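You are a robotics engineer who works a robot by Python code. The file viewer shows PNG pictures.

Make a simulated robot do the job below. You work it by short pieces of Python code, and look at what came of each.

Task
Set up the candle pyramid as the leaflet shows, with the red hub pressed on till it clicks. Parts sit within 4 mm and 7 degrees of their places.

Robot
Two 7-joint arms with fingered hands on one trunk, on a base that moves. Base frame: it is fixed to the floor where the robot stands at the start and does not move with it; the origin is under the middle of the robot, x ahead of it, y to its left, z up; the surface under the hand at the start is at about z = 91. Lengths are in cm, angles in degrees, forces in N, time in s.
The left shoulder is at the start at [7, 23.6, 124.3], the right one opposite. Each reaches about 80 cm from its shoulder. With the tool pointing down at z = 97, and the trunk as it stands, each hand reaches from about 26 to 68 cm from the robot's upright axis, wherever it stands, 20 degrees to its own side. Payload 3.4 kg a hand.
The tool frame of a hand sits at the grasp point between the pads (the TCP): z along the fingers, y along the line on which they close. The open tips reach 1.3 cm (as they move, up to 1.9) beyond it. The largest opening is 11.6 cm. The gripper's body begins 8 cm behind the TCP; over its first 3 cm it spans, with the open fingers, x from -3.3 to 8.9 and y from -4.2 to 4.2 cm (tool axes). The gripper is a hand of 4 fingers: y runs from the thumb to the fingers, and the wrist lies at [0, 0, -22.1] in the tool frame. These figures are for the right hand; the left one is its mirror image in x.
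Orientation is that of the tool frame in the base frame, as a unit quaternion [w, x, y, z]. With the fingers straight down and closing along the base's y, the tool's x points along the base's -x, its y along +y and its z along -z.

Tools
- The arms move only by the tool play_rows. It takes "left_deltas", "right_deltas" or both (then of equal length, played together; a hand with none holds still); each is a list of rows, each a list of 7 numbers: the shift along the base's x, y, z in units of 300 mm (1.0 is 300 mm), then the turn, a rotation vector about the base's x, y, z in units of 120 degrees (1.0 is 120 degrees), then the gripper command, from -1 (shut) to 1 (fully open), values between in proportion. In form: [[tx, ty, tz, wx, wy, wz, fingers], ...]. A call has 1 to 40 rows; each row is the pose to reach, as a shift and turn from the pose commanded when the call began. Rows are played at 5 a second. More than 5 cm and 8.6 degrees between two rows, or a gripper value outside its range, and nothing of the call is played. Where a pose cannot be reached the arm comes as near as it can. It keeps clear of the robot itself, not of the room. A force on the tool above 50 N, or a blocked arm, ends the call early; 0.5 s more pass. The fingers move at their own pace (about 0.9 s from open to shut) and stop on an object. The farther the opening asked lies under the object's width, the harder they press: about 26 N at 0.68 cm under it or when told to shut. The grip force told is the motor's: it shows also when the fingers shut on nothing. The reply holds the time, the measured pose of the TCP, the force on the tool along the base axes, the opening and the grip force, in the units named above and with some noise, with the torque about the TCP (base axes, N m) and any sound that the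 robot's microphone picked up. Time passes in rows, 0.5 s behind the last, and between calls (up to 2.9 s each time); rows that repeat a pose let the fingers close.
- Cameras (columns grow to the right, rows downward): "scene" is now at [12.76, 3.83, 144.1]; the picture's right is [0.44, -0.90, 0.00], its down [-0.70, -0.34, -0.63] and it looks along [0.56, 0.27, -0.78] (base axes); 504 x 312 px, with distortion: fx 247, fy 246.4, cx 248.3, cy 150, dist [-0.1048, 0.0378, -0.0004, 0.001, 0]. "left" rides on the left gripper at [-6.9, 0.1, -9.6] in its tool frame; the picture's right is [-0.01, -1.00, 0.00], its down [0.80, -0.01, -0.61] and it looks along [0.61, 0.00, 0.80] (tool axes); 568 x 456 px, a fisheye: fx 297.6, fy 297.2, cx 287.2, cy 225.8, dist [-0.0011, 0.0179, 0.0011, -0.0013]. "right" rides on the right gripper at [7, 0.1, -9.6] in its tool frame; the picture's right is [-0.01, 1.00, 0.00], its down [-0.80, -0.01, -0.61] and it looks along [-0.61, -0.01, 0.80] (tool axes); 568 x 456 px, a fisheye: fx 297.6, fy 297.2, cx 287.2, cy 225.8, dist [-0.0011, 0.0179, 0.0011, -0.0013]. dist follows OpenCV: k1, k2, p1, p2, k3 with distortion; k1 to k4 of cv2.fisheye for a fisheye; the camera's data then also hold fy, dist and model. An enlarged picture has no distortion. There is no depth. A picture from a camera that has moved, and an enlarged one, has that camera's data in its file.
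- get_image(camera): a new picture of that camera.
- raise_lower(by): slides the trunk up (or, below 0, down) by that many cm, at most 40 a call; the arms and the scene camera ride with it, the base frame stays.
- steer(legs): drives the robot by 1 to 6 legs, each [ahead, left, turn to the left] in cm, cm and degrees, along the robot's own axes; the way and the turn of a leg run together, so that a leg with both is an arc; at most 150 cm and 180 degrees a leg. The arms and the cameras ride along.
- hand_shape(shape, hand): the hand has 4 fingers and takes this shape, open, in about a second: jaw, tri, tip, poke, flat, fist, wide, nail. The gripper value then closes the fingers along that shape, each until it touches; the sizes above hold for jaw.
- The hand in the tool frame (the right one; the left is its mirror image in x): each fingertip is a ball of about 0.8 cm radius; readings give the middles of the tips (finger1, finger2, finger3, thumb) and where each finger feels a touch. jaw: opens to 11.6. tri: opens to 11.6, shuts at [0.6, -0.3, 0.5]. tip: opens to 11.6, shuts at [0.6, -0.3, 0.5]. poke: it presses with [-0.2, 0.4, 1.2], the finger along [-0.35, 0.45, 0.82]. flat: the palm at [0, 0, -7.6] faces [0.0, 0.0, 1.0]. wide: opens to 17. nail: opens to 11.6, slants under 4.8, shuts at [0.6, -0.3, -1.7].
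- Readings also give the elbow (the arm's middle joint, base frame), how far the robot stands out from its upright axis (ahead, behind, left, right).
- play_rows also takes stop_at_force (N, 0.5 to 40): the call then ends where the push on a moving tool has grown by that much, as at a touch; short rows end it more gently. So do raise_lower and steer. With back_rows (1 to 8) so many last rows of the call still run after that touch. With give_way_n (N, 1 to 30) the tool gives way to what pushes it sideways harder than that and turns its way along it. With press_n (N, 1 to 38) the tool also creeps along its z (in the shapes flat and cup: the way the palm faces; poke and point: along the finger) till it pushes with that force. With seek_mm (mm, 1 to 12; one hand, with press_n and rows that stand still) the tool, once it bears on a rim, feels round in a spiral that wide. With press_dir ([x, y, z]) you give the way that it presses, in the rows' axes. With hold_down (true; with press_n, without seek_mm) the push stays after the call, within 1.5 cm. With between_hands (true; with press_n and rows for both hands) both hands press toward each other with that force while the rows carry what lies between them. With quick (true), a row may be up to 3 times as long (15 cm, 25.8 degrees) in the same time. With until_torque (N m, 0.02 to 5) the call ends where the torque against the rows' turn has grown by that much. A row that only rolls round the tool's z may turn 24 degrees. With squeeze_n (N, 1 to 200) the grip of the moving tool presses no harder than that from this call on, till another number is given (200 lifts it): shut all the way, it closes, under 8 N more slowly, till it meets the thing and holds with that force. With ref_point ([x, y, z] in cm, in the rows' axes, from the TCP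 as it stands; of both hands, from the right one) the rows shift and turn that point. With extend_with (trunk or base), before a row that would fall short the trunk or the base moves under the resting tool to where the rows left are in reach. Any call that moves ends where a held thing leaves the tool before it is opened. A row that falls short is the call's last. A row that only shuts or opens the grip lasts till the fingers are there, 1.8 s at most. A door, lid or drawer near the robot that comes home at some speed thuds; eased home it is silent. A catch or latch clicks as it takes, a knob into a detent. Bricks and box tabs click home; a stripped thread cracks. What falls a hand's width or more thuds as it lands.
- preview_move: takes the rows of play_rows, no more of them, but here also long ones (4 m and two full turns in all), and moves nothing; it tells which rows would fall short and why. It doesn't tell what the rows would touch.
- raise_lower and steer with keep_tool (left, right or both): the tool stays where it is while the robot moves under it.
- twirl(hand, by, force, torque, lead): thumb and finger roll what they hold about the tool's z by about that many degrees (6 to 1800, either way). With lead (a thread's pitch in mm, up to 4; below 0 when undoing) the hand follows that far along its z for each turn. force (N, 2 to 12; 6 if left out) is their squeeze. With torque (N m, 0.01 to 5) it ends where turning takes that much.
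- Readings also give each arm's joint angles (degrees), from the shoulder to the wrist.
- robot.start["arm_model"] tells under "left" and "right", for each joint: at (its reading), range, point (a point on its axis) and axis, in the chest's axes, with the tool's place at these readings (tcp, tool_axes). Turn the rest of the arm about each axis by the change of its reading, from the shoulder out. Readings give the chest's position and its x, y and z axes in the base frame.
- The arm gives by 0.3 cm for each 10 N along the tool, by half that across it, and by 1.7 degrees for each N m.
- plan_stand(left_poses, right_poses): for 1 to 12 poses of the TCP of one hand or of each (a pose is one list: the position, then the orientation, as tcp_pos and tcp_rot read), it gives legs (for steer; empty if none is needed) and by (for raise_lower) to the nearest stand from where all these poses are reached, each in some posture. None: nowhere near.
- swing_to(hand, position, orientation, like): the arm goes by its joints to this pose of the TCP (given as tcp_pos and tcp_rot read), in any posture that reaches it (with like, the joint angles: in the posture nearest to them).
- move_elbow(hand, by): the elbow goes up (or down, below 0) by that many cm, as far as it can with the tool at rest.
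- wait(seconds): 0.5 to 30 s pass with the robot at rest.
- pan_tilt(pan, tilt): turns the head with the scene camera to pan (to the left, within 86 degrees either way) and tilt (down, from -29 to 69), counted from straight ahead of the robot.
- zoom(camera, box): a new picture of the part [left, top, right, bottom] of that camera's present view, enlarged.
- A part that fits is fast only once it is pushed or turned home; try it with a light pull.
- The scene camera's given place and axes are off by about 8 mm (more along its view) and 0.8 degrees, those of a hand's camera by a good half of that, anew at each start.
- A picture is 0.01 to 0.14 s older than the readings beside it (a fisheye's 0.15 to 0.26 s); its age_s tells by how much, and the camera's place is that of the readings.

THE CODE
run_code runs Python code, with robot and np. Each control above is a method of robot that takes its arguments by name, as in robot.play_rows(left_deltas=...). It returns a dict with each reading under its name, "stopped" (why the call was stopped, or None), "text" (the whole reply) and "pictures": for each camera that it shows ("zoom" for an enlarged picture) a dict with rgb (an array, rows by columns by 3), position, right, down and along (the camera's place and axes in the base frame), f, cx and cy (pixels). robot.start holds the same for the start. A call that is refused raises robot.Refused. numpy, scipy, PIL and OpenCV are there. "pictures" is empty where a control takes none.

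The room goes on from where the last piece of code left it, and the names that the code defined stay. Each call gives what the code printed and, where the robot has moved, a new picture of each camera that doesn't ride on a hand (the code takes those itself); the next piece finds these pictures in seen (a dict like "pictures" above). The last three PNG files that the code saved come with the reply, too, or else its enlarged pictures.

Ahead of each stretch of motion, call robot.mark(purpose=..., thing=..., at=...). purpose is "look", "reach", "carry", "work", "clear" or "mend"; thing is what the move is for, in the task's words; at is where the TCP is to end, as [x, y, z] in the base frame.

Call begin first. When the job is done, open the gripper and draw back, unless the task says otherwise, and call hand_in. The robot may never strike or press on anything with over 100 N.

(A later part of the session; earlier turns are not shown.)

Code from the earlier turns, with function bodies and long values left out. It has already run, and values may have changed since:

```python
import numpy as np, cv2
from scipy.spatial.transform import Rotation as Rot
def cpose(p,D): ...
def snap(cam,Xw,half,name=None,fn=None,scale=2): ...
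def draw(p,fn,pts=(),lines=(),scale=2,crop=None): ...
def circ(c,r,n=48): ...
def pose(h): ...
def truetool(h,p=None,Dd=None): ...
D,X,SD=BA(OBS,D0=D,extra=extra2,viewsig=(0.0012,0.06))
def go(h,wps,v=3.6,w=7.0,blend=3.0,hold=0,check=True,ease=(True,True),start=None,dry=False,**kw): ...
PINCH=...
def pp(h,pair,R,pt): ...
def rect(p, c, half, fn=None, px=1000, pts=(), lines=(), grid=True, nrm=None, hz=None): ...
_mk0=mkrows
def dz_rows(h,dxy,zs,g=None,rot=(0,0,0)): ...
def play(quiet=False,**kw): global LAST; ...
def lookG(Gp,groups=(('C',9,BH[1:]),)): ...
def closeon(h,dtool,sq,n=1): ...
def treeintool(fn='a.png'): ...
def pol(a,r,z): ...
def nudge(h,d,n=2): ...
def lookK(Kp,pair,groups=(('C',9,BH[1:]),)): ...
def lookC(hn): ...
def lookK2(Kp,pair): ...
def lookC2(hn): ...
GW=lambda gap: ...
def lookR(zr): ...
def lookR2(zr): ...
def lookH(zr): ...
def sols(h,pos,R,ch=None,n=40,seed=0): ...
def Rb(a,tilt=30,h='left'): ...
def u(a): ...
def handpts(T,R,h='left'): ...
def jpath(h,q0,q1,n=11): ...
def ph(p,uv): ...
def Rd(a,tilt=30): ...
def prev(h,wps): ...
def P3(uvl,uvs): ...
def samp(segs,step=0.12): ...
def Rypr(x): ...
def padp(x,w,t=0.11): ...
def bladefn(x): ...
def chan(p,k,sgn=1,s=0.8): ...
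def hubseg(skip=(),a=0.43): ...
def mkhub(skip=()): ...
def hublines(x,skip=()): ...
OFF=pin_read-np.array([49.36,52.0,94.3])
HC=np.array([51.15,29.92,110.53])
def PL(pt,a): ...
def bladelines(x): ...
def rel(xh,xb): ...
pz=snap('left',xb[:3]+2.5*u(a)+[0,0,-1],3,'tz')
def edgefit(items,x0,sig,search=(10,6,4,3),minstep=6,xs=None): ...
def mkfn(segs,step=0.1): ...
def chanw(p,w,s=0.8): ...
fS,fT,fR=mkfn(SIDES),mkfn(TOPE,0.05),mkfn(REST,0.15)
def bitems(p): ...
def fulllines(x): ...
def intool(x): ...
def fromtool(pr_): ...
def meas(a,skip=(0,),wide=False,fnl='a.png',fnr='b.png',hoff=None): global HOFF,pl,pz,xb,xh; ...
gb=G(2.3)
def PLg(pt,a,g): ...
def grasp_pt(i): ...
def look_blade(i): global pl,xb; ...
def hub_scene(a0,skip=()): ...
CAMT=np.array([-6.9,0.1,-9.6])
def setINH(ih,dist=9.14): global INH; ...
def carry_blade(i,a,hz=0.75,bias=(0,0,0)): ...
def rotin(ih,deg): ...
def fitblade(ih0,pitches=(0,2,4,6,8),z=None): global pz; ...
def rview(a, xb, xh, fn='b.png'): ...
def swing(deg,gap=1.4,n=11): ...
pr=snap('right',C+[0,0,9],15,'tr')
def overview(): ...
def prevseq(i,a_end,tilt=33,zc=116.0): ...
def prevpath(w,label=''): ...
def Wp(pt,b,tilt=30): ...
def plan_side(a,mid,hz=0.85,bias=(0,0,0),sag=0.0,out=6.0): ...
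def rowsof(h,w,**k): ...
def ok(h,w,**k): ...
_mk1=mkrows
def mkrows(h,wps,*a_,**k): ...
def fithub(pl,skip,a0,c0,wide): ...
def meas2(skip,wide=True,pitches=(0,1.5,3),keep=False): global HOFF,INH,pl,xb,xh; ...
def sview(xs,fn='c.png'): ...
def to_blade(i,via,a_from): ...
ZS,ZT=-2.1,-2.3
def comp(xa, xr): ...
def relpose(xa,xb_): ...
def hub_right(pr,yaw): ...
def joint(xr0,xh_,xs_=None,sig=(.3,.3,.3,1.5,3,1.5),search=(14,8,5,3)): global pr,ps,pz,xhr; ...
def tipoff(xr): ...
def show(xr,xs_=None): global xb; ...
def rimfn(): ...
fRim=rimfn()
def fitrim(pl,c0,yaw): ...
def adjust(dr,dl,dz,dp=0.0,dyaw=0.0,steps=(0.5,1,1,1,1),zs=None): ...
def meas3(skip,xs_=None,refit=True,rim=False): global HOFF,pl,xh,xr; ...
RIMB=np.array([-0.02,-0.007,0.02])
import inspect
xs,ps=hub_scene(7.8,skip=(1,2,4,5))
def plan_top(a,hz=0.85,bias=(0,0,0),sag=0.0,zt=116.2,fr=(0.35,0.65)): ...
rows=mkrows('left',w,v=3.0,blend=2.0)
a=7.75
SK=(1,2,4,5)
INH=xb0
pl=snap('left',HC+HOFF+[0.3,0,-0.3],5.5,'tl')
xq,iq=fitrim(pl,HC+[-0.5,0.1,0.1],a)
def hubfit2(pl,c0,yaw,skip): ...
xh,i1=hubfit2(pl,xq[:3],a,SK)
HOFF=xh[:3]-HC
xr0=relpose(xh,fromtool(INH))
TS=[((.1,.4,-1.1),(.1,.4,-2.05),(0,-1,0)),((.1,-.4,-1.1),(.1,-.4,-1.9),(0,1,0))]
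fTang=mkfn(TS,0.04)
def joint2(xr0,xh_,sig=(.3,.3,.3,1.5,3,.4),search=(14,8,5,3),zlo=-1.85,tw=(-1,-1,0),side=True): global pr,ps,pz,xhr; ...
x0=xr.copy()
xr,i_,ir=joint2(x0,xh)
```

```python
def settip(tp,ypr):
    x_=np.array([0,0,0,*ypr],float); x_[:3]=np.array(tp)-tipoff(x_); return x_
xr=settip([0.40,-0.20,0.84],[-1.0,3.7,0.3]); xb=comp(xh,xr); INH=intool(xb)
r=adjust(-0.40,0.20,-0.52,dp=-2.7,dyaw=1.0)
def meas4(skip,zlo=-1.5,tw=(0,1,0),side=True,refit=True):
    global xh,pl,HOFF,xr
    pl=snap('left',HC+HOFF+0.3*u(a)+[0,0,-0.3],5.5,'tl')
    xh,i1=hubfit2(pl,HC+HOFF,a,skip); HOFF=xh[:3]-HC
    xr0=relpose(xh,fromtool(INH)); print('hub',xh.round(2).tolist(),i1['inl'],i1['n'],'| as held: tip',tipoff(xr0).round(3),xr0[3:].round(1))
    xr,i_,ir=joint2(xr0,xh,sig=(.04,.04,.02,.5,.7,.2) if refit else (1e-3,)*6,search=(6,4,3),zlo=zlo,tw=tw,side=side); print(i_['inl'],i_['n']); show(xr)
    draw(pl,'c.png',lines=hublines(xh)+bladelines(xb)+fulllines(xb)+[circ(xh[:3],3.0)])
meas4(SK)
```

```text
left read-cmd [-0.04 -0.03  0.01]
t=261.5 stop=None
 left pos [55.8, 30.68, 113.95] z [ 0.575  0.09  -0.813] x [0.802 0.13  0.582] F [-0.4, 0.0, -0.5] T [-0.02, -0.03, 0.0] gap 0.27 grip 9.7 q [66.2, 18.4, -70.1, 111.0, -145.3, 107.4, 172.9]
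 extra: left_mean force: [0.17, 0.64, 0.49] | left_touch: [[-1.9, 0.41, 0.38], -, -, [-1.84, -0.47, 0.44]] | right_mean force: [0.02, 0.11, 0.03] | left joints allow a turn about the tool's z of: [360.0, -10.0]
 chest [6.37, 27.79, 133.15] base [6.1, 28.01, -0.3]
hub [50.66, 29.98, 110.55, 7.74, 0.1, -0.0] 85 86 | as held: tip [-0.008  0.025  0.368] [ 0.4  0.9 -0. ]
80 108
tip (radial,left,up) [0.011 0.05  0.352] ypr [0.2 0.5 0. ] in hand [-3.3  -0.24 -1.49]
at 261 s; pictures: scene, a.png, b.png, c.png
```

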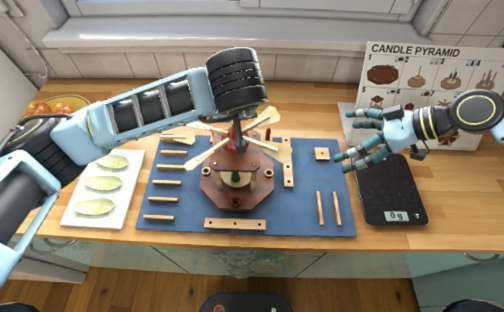

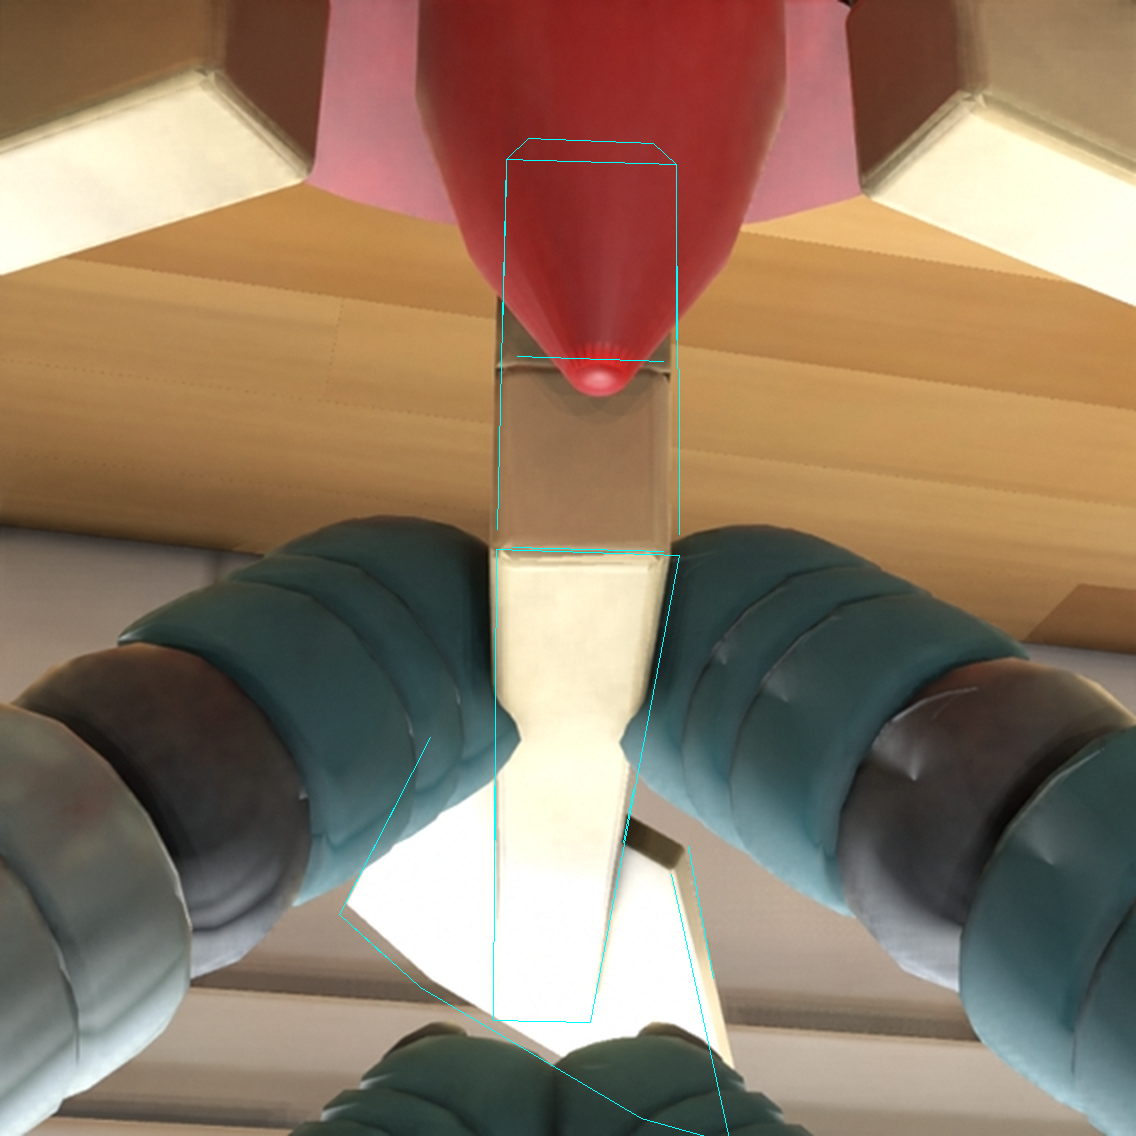

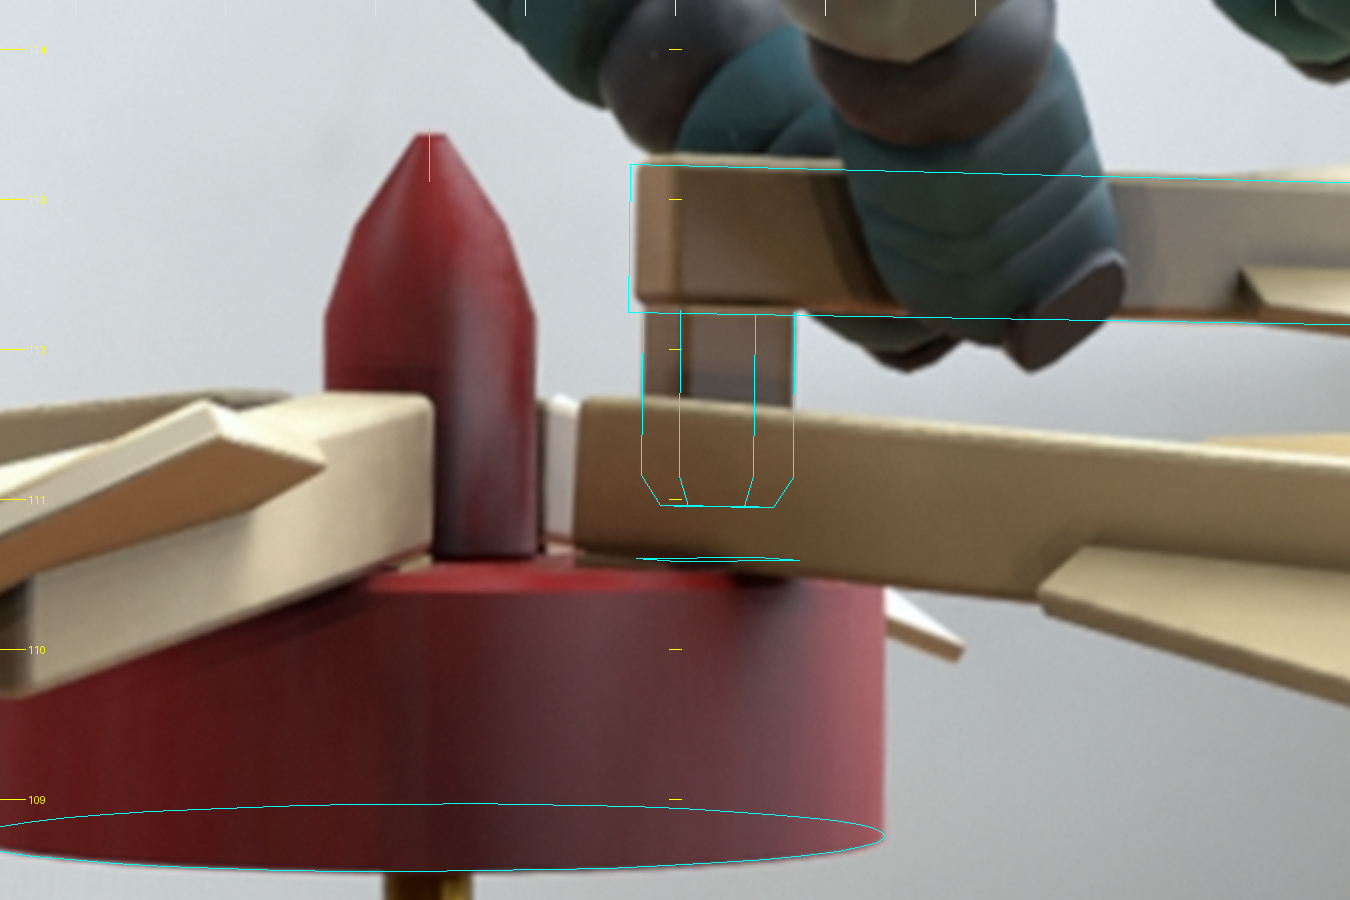

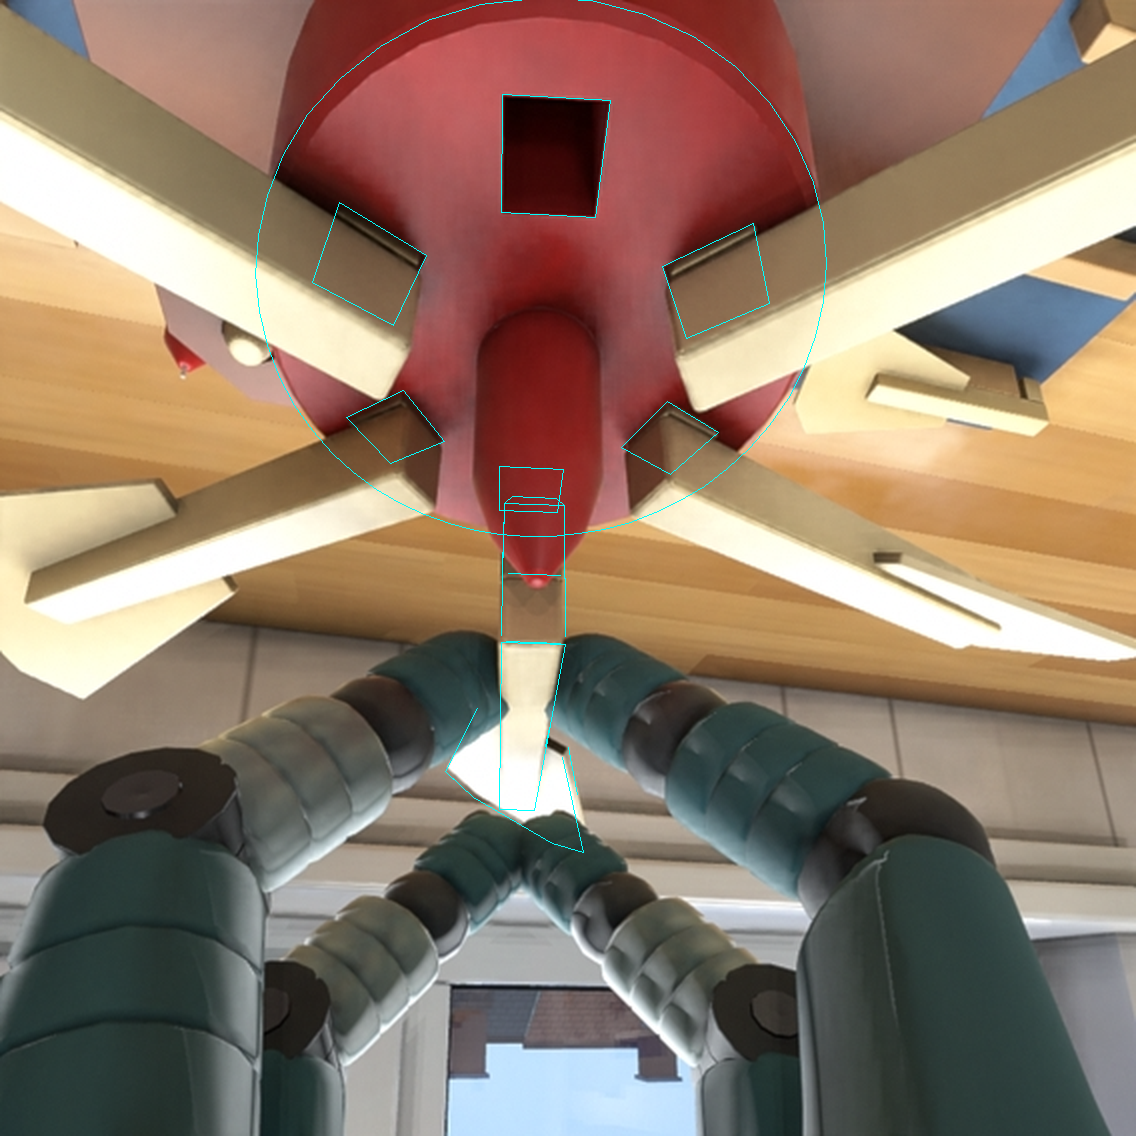

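```python
r=adjust(0,-0.02,0,steps=(1,)*7,zs=(-.3,-.6,-.9,-1.25,-1.58,-1.58,-1.58))
pl=snap('left',HC+HOFF+0.3*u(a)+[0,0,-0.3],5.5,'tl')
xh,i1=hubfit2(pl,HC+HOFF,a,SK); xr=relpose(xh,fromtool(INH)); print(xh.round(2),i1['inl'],i1['n'],tipoff(xr).round(2),xr[3:].round(1))
xb=comp(xh,xr); draw(pl,'a.png',lines=hublines(xh)+bladelines(xb))
pr=snap('right',HC+1.5*u(a)+[0,0,1.0],5,'tr'); rect(pr,HC+1.5*u(a)+[0,0,0.8],4.5,'b.png',hz=3,px=1350)
```

```text
left read-cmd [ 0.06 -0.04 -0.03]
t=262.9 stop=None
 left pos [55.9, 30.65, 112.33] z [ 0.575  0.09  -0.813] x [0.802 0.13  0.582] F [0.0, -0.3, -0.2] T [0.0, -0.01, 0.0] gap 0.27 grip 10.4 q [64.7, 18.9, -71.5, 110.7, -147.0, 105.6, 173.5]
 extra: left_mean force: [-0.14, -0.02, -0.27] | left_touch: [[-1.91, 0.4, 0.34], -, -, [-1.85, -0.4, 0.42]] | right_mean force: [-0.12, -0.05, -0.22] | left joints allow a turn about the tool's z of: [360.0, -10.0]
 chest [6.36, 27.79, 133.15] base [6.1, 28.01, -0.3]
[5.0410e+01 2.9950e+01 1.1111e+02 7.7800e+00 1.0000e-01 0.0000e+00] 25 32 [ 0.3   0.02 -1.73] [0.4 0.9 0.1]
at 263 s; pictures: scene, a.png, b.png
```

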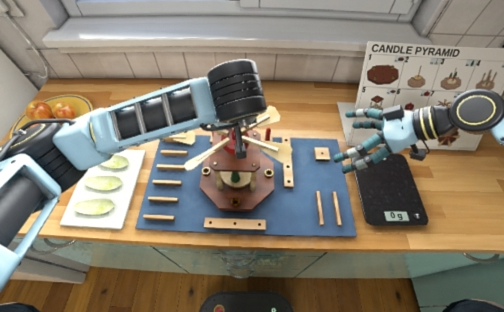

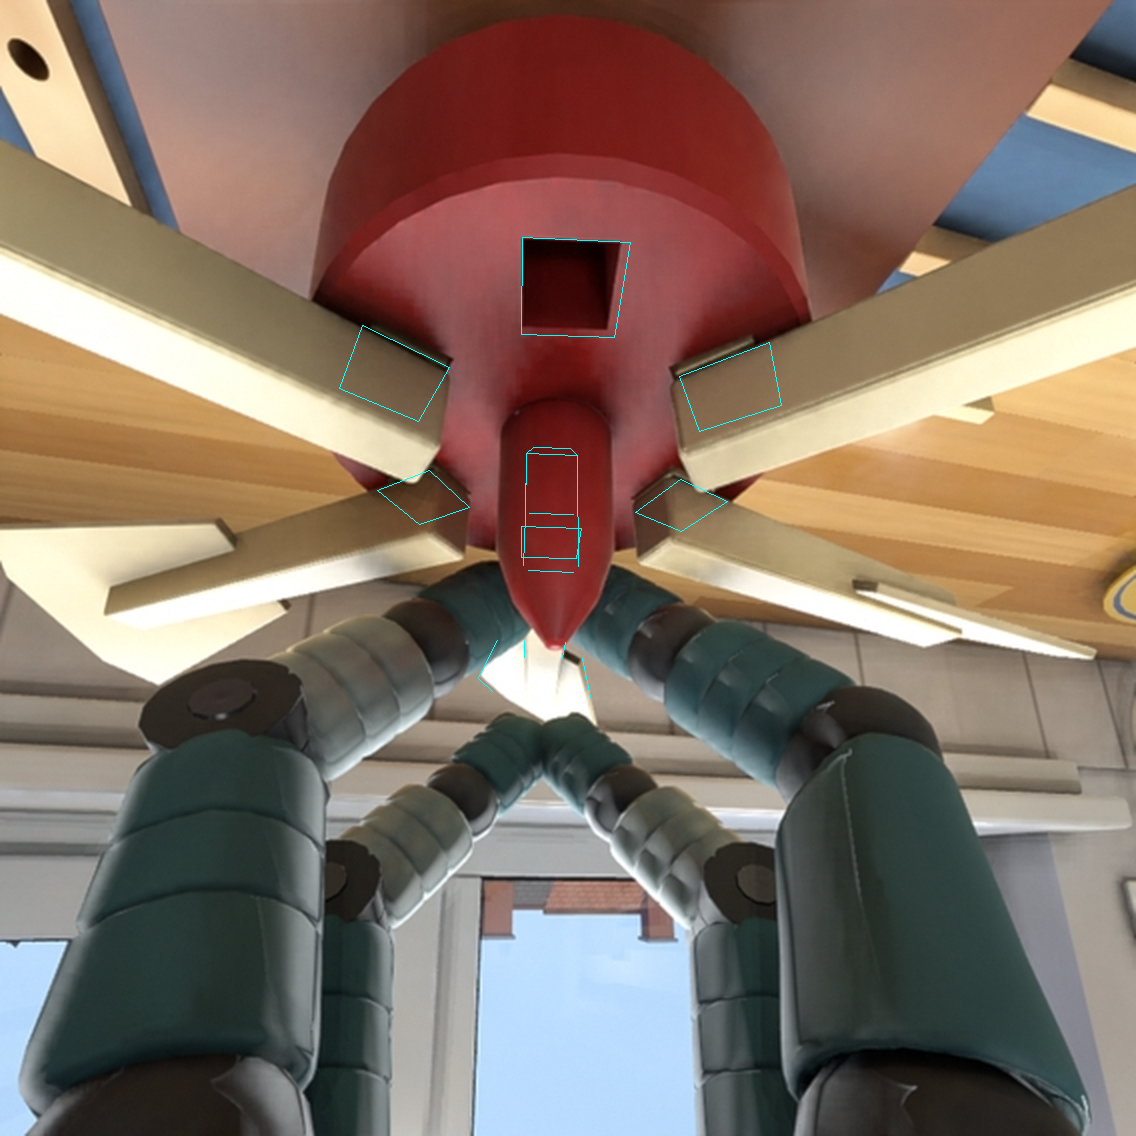

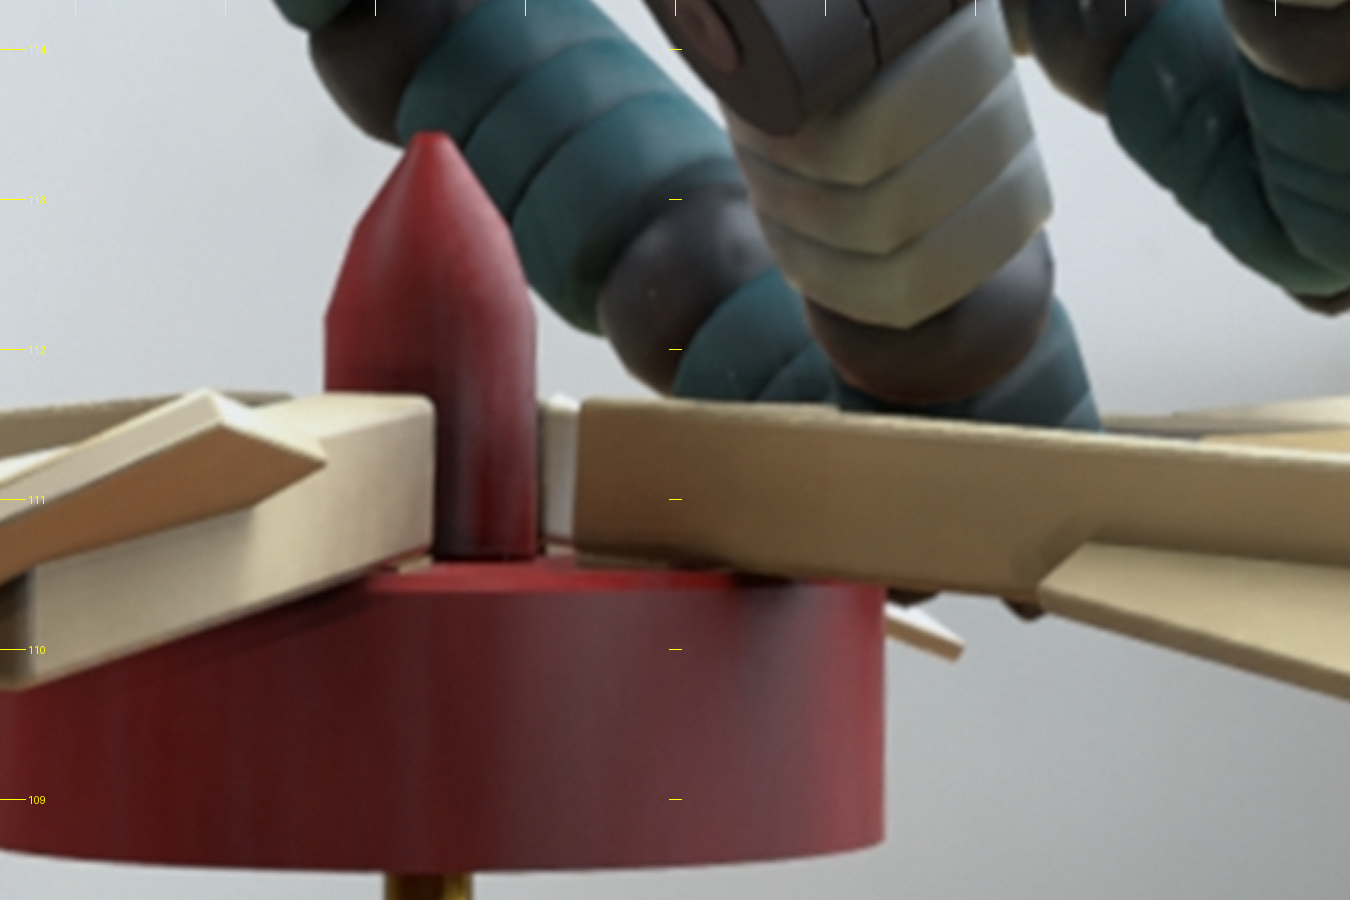

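```python
p0,R0=pose('left'); pin0=p0+R0@PINCH['left','n']-OFF; gp=grasp_pt(6)+[0.08,0,0]
via=np.array([61.5,44,114.8]); st=np.array([pin0[0],pin0[1],114.8]); en=gp+[0,0,7]
P=lambda pt,b:PLg(np.array(pt,float),b,gb)[:2]
ch=[P(st,a),P((st+via)/2,a-20),P(via,a-45),P((via+en)/2,-65),P(en,-92.6),P(gp,-92.6),P(gp+[0,0,4.5],-92.6)]
a6=-172.25; pin1=HC+3.55*u(a6)+[0,0,2.7]
ch+= [P([gp[0]-2,gp[1]+1.5,111],-110),P([57,44,116.2],-135),P([pin1[0],pin1[1],116.2],a6),P(pin1,a6),P(pin1-[0,0,2],a6)]
r_=prev('left',ch)
print(sols('left',*P(pin1,a6),n=60)[:8])
print(robot.start['arm_model']['left']['range'])
```

```text
left hand would fall short: row 10, 11, 12 (row 10: joint 6, 7 at its end (1 is at the shoulder); short by 9.4 cm and 178.0 degrees; another posture of the arm reaches the last pose; with extend_with the robot looks for a place from which the rows are in reach)
left fingertips at the last pose, as now bent (base frame): [[47.4, 30.5, 111.2], [44.2, 29.8, 113.0], [44.3, 28.7, 113.1], [47.6, 28.6, 111.3]]
[(26, [107, 13, -113, 78, -42, 89, -27]), (25, [106, 13, -111, 78, -43, 90, -26]), (23, [114, 9, -124, 78, -31, 84, -33]), (20, [98, 16, -100, 78, -53, 95, -22]), (18, [95, 16, -97, 78, -56, 97, -20]), (18, [95, 16, -96, 78, -56, 97, -20]), (17, [94, 16, -95, 78, -57, 98, -20]), (17, [104, 14, -108, 78, 134, -91, 155])]
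[[-66.0, 170.0], [-23.0, 147.0], [-147.0, 147.0], [2.0, 144.0], [-164.0, 164.0], [-115.0, 115.0], [-172.0, 172.0]]
at 263 s; pictures: scene
```

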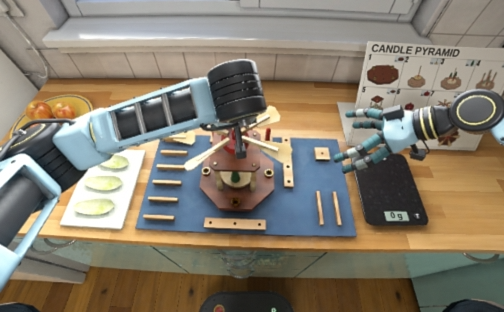

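```python
r=to_blade(6,[61.5,44,114.8],a)
ih=look_blade(6)
xs,ps=hub_scene(-172.25,skip=(1,2,3,4,5))
ps=snap('scene',HC,15,'ts'); draw(ps,'c.png',lines=hublines(xs))
```

```text
left read-cmd [ 0.06 -0.05 -0.02]
t=264.4 stop=None
 left pos [55.9, 30.64, 112.34] z [ 0.575  0.09  -0.813] x [0.802 0.13  0.582] F [-0.6, 0.3, -0.3] T [0.01, 0.03, -0.03] gap 2.48 grip 0.0 q [64.7, 18.9, -71.5, 110.7, -147.0, 105.6, 173.5]
 extra: left_mean force: [-0.2, -0.33, 0.09] | right_mean force: [0.13, 0.14, 0.01] | left joints allow a turn about the tool's z of: [360.0, -10.0]
 chest [6.36, 27.79, 133.15] base [6.1, 28.01, -0.3]
  left read-cmd [ 0.09  0.07 -0.04]
t=269.3 stop=None
 left pos [64.09, 50.14, 95.55] z [-0.029 -0.502 -0.864] x [-0.043 -0.863  0.503] F [0.1, -0.5, -0.3] T [-0.03, -0.02, 0.01] gap 2.46 grip 0.0 q [57.3, 30.8, -57.0, 45.6, -89.2, 78.9, 0.5]
 extra: left_mean force: [0.04, -0.02, -0.08] | right_mean force: [0.28, -0.12, 0.15] | left joints allow a turn about the tool's z of: [170.0, -170.0]
 chest [6.34, 27.85, 133.17] base [6.1, 28.01, -0.3]
Traceback (most recent call last):
  File "code176", line 2, in <module>
    ih=look_blade(6)
  File "code140", line 12, in look_blade
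    pl=snap('left',w_+[0,-1.0,0],4.5,'tl')
TypeError: 'function' object does not support item assignment
at 269 s; pictures: scene, 1022_zoom.png
```

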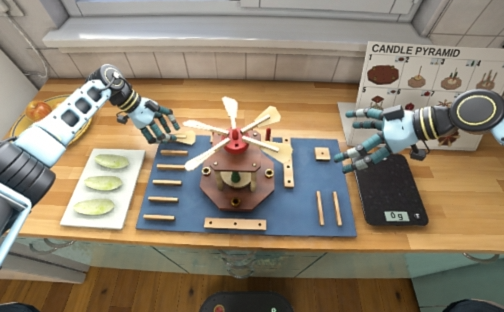

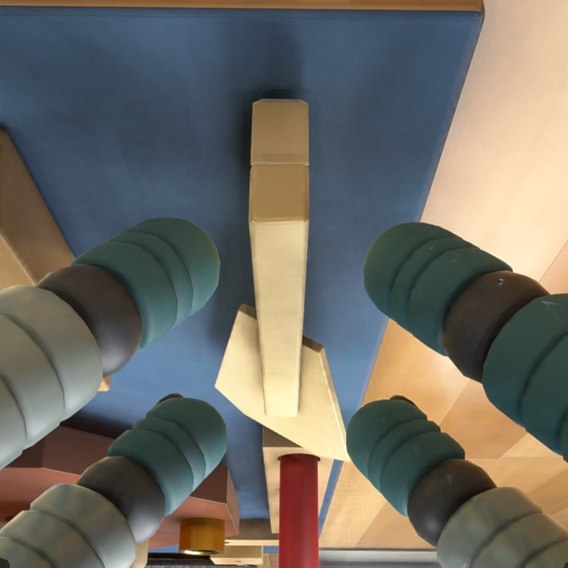

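```python
P={}
ih=look_blade(6)
xs,ps=hub_scene(-172.25,skip=(1,2,3,4,5))
ps=snap('scene',HC,15,'ts'); draw(ps,'c.png',lines=hublines(xs))
```

```text
blade [ 64.15  53.51  94.85 -92.53   0.     0.2 ] 79 104 in hand [-3.26  0.04 -1.11] ref [-3.29 -0.21 -1.51] ypr in hand [ 1.4 -6.5 -0.1]
hub by scene [ 5.1130e+01  2.9900e+01  1.1046e+02 -1.7186e+02 -1.0000e-02 -0.0000e+00] 28 28
at 269 s; pictures: a.png, b.png, c.png
```

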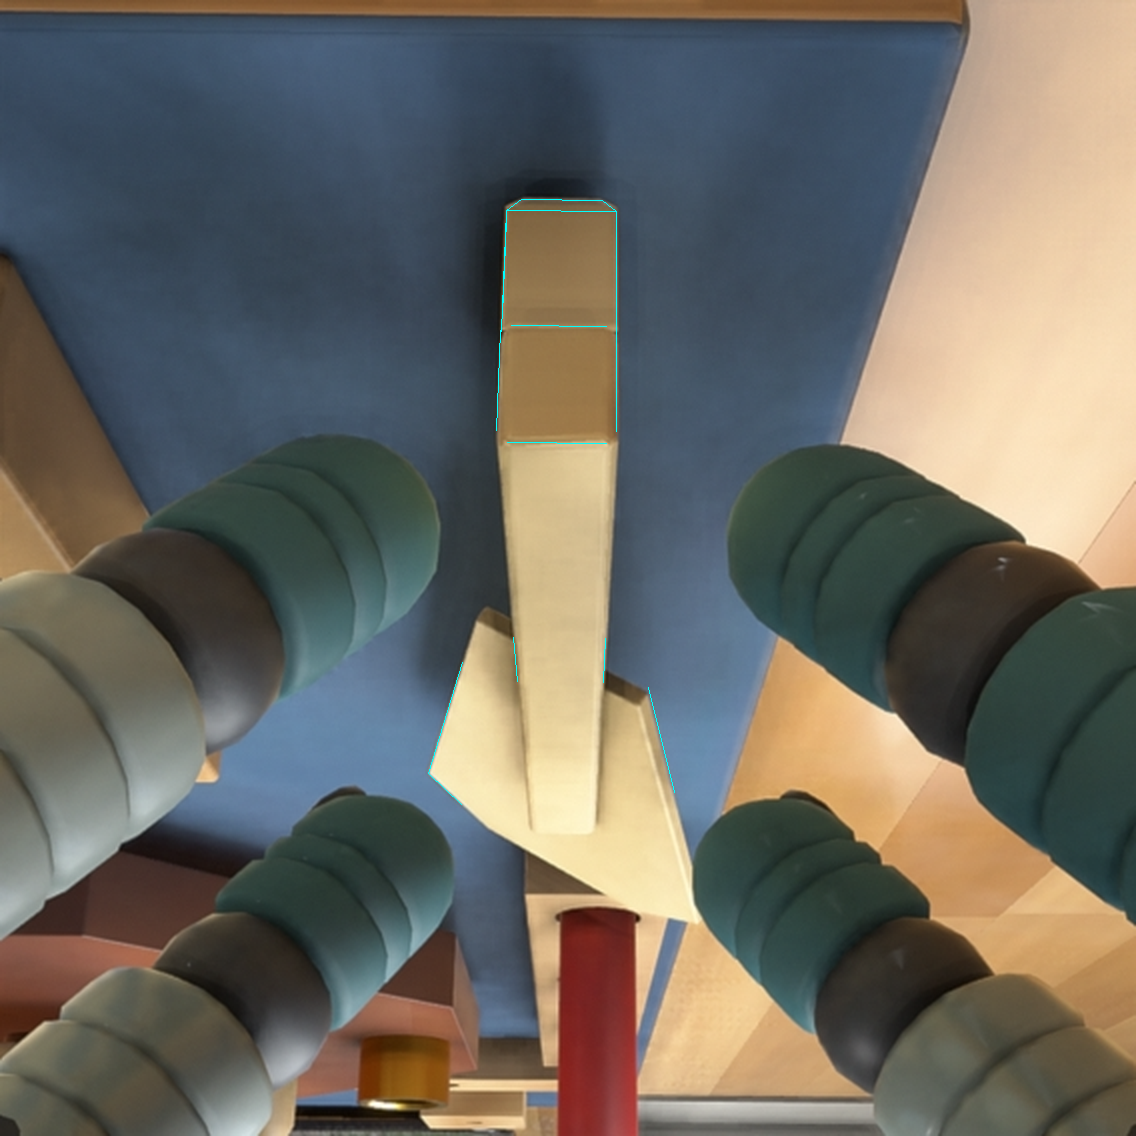

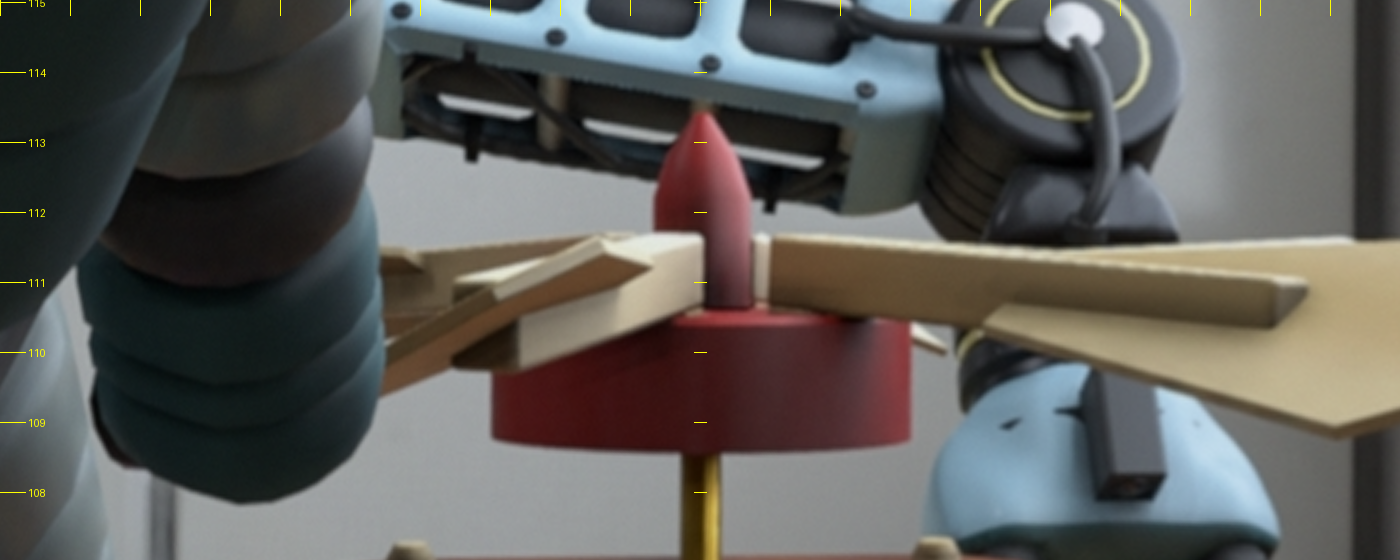

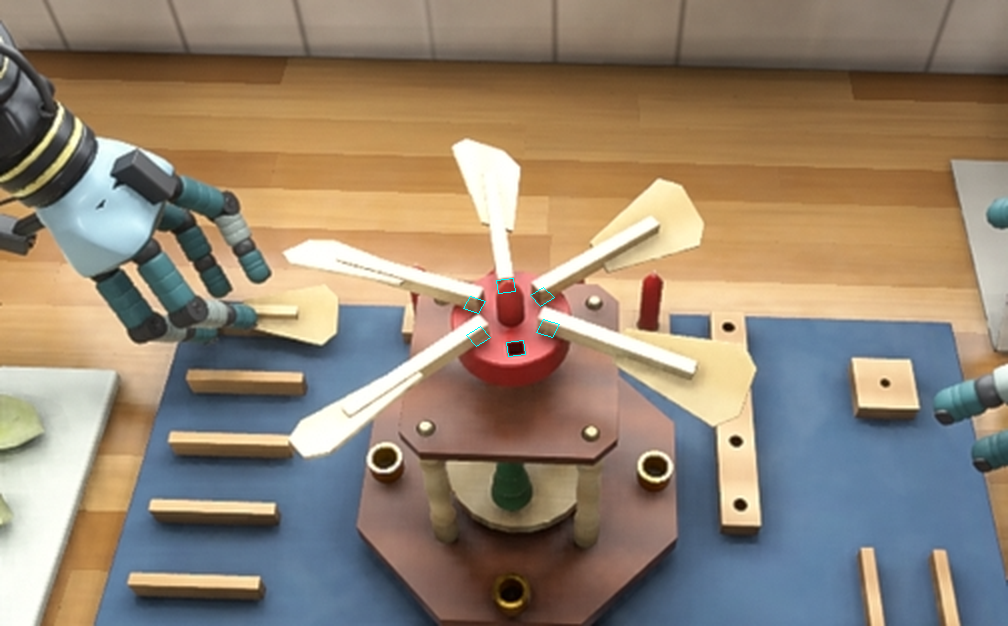

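```python
robot.mark(purpose="reach", thing="blade", at=np.round(pose('left')[0],1).tolist())
r=closeon('left',(0,0,0),10)
ih=look_blade(6); setINH(ih,8.9); print(INH[0])
def dense(L,step=0.25):
    out=[]
    for l in L:
        l=np.array(l,float)
        for A_,B_ in zip(l[:-1],l[1:]):
            n=max(2,int(np.linalg.norm(B_-A_)/step)); out.append(A_+(B_-A_)*np.linspace(0,1,n)[:,None])
    return np.vstack(out)
def seated(az): return comp(np.array([*HC,az,0,0]),settip([0,0,-1.18],[0,3,0]))
BLP=dense(fulllines(np.zeros(6))+bladelines(np.zeros(6)))
def bladepts(x_): return BLP@Rypr(x_).T+x_[:3]
from scipy.spatial import cKDTree
WHEEL5=np.vstack([bladepts(seated(7.9+60*k)) for k in (0,1,2,4,5)]+[HC+np.c_[np.zeros((12,2)),np.linspace(0,2.85,12)]])
a=-172.0; sag=2.5
p0,R0=pose('left'); t,R=truetool('left'); ihs=rotin(INH,sag); tip=ihs[0]+ihs[1]@[0.5,0,-2.2]; Rf=Rd(a+1.0,30+sag)
T=HC+2*u(a)+[0,0,0.9]-Rf@tip+(p0-t); pin0=p0+R0@PINCH['left','n']; pin1=T+Rf@PINCH['left','n']
Wn=lambda pt,b,tl=30:(pp('left','n',Rd(b,tl),pt),Rd(b,tl),-1)
w=[Wn(pin0+[0,0,4.5],-92.6),Wn([63.0,52.5,111.5],-108),Wn([56.5,44.5,116.4],-140),Wn([pin1[0],pin1[1],116.4],a+1,30+sag),Wn(pin1,a+1,30+sag)]
rows=mkrows('left',w,v=3.0,w=7.5,blend=2.0); print(len(rows),robot.preview_move(left_deltas=rows)['text'])
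tr=cKDTree(WHEEL5)
for r_ in rows:
    Rr=Rot.from_rotvec(np.array(r_[3:6])*120,degrees=True).as_matrix()@R; tt=t+30*np.array(r_[:3]); i5=rotin(INH,5)
    pts=(BLP@i5[1].T+i5[0])@Rr.T+tt; print(tt.round(1),round(tr.query(pts)[0].min(),1),end=' | ')
```

```text
left read-cmd [ 0.1   0.08 -0.04]
t=270.9 stop=None
 left pos [64.1, 50.15, 95.55] z [-0.029 -0.502 -0.864] x [-0.043 -0.863  0.503] F [0.6, 0.0, 0.9] T [0.02, -0.03, 0.01] gap 0.38 grip 1.1 q [57.3, 30.8, -57.0, 45.6, -89.2, 78.9, 0.5]
 extra: left_mean force: [-0.1, -0.06, 0.14] | left_touch: [[-1.93, 0.38, 0.54], -, -, [-1.84, -0.39, 0.39]] | right_mean force: [0.0, -0.1, 0.08] | left joints allow a turn about the tool's z of: [170.0, -170.0]
 chest [6.34, 27.85, 133.17] base [6.1, 28.01, -0.3]
[[-1.76, 1.18, 0.44], [1.9, 0.71, 0.46], [1.86, -0.55, 0.55], [-1.75, -1.1, 0.4]]
blade [ 6.434e+01  5.346e+01  9.482e+01 -9.383e+01  0.000e+00  5.000e-02] 88 97 in hand [-3.24 -0.16 -1.06] ref [-3.29 -0.21 -1.51] ypr in hand [ 0.1 -6.5 -0.1]
[-3.3950655  -0.15260345 -1.42310416]
Traceback (most recent call last):
  File "code178", line 21, in <module>
    rows=mkrows('left',w,v=3.0,w=7.5,blend=2.0); print(len(rows),robot.preview_move(left_deltas=rows)['text'])
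  File "code154", line 4, in mkrows
    rows=_mk1(h,wps,*a_,**k); prev_=np.zeros(3)
  File "code58", line 4, in mkrows
    rows=_mk0(h,wps,*a,**k)
TypeError: dense() takes from 1 to 2 positional arguments but 5 were given
at 271 s; pictures: scene, a.png, b.png
```

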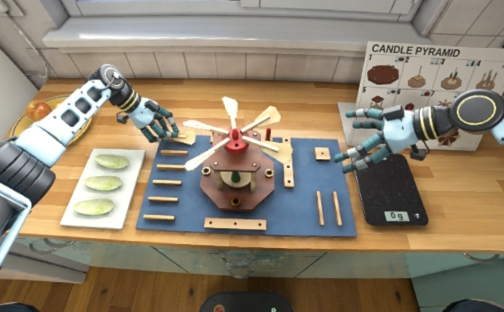

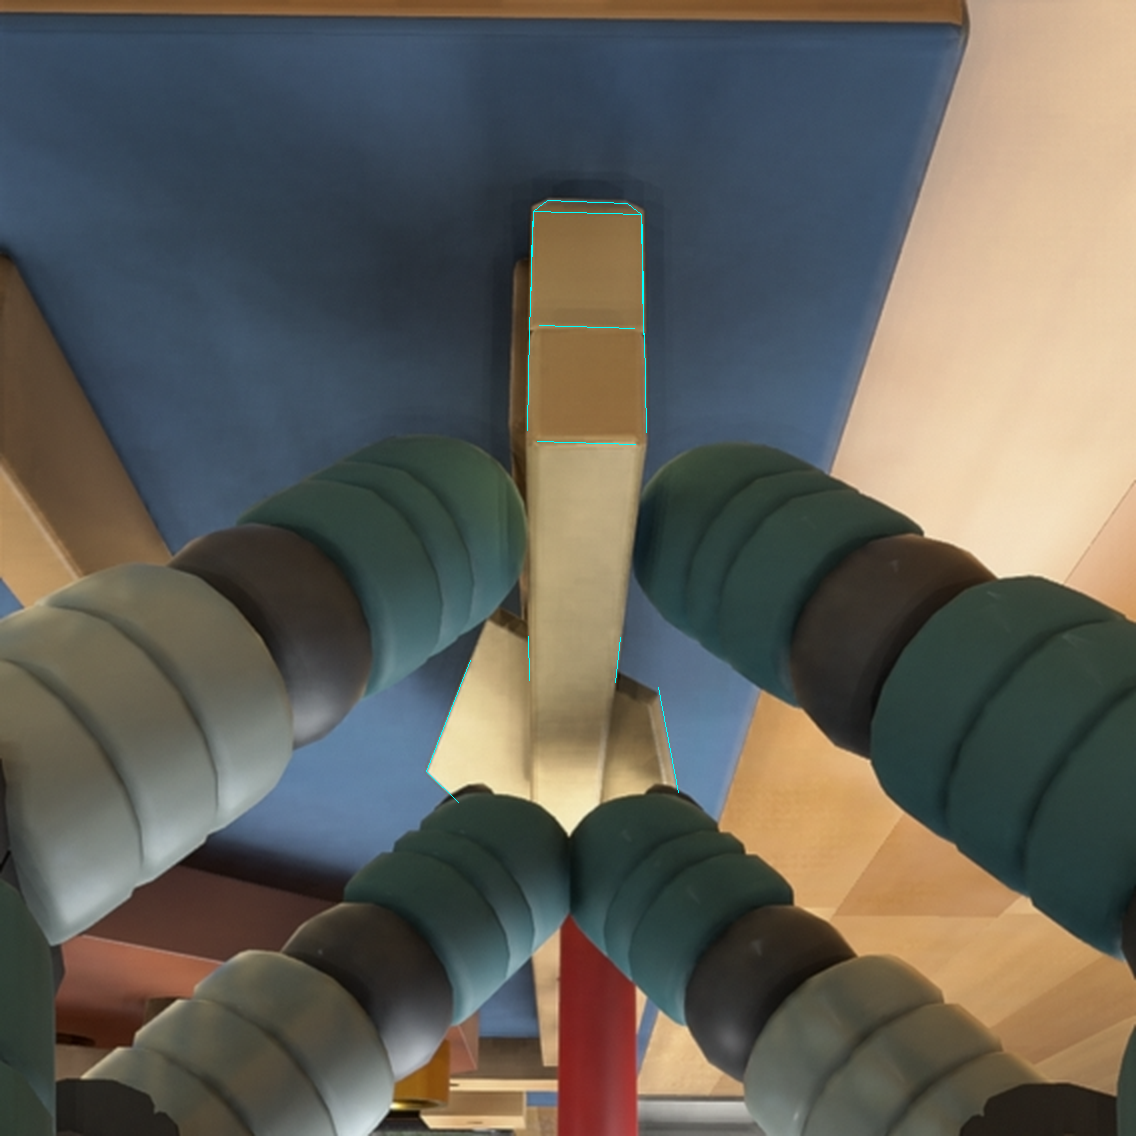

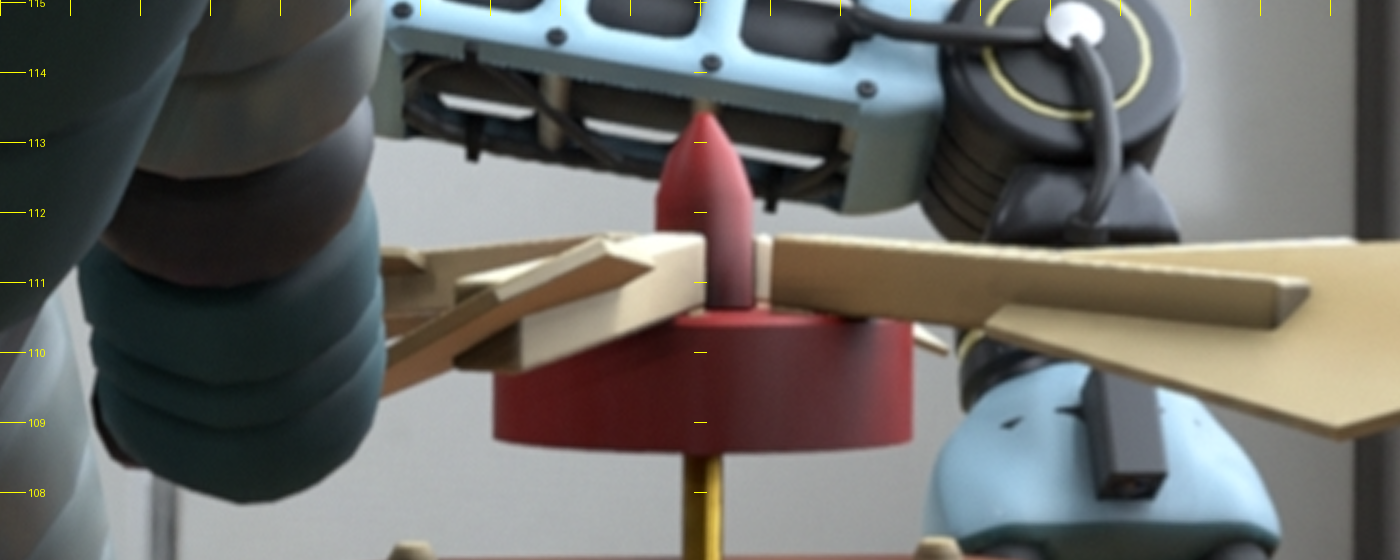

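```python
import dis,gc,types,linecache
densl=dense
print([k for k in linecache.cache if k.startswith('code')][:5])
olds=[o for o in gc.get_objects() if isinstance(o,types.FunctionType) and o.__name__=='dense' and o is not dense]
print(olds)
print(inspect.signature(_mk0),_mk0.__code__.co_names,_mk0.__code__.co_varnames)
import io
s_=io.StringIO(); dis.dis(_mk0,file=s_,depth=0)
print(' '.join((l.split()[-1] if '(' in l else '') for l in s_.getvalue().splitlines())[:5000])
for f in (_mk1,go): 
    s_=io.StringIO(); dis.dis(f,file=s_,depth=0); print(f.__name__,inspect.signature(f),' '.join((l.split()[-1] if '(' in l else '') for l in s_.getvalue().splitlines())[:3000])
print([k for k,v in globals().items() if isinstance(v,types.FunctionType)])
```

```text
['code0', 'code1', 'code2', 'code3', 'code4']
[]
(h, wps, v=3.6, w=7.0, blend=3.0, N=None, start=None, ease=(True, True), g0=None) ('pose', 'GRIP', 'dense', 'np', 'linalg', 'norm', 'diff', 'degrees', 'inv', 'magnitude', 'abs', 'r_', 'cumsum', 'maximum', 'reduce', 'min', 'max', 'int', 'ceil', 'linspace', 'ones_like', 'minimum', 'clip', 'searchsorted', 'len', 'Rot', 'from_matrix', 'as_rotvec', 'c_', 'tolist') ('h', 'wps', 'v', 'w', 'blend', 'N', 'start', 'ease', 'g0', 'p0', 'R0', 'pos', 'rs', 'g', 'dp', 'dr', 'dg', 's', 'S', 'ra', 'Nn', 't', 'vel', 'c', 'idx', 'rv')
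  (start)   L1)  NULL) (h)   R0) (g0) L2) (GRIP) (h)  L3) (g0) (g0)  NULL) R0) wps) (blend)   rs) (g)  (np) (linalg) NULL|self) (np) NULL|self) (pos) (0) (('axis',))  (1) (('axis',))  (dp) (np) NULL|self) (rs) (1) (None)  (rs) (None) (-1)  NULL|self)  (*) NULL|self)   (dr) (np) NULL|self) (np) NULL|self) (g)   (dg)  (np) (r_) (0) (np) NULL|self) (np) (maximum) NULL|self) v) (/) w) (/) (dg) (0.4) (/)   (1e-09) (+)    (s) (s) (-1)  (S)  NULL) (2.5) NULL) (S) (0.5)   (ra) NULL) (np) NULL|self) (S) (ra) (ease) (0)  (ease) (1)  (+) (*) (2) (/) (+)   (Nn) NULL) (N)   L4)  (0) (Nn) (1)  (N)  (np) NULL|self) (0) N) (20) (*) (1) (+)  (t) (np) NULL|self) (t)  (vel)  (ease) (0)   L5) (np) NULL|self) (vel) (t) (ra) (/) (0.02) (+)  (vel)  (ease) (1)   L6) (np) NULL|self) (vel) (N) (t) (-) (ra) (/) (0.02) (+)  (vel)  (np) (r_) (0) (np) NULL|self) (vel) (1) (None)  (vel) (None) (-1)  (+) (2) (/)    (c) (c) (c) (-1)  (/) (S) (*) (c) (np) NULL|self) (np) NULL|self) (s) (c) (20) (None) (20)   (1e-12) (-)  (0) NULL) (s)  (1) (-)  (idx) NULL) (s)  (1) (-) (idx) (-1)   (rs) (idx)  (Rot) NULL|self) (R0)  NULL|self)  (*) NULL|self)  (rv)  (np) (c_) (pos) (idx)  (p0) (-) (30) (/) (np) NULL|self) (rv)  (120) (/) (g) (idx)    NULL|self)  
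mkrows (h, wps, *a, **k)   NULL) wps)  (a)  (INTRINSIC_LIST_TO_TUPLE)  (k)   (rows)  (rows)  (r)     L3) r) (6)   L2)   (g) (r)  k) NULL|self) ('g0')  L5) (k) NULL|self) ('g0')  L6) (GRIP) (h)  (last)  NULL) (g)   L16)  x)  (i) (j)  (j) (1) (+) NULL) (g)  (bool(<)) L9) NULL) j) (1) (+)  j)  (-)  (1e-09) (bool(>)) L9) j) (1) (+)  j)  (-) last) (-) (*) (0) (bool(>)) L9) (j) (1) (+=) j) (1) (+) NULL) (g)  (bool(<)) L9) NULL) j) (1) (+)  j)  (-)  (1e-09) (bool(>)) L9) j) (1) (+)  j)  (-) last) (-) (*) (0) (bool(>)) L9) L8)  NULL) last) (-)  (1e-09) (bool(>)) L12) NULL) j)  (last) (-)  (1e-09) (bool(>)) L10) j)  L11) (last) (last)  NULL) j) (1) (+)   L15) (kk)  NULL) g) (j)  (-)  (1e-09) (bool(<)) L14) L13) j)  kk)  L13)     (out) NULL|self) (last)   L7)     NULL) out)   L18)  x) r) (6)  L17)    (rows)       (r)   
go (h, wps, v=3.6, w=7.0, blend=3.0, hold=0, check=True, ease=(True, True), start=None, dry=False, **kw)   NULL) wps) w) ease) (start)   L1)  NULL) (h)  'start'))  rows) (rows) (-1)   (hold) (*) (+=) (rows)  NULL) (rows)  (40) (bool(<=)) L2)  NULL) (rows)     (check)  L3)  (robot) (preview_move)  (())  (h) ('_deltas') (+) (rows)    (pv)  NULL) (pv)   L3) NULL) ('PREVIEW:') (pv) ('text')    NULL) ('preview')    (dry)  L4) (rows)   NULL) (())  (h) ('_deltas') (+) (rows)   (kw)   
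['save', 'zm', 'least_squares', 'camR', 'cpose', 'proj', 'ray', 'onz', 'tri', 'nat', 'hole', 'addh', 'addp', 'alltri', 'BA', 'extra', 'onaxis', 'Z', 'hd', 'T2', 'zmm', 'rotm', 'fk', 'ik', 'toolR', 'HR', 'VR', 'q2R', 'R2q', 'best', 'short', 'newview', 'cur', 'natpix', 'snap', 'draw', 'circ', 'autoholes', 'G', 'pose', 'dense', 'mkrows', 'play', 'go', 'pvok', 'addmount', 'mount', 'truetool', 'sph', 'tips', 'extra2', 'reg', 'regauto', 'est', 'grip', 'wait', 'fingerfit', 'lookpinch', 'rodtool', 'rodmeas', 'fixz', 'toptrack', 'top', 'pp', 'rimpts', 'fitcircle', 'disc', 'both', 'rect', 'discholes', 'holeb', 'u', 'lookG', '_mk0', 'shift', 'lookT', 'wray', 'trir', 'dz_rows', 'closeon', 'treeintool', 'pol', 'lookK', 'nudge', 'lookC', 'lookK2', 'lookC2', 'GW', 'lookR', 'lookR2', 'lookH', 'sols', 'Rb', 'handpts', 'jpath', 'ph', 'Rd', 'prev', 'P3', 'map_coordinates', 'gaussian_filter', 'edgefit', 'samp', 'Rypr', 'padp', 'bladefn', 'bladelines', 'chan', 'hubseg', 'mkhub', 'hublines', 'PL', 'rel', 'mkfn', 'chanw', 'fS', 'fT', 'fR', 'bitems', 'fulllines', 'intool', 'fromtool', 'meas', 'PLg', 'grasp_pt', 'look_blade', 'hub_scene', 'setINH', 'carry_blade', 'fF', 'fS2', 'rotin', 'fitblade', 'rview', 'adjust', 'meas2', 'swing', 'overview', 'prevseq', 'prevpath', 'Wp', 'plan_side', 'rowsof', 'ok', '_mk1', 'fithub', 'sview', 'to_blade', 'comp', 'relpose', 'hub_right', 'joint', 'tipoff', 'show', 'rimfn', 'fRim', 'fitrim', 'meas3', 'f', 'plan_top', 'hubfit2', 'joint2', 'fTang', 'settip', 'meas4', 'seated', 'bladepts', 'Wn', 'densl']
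at 271 s; pictures: none, as the robot has not moved
```

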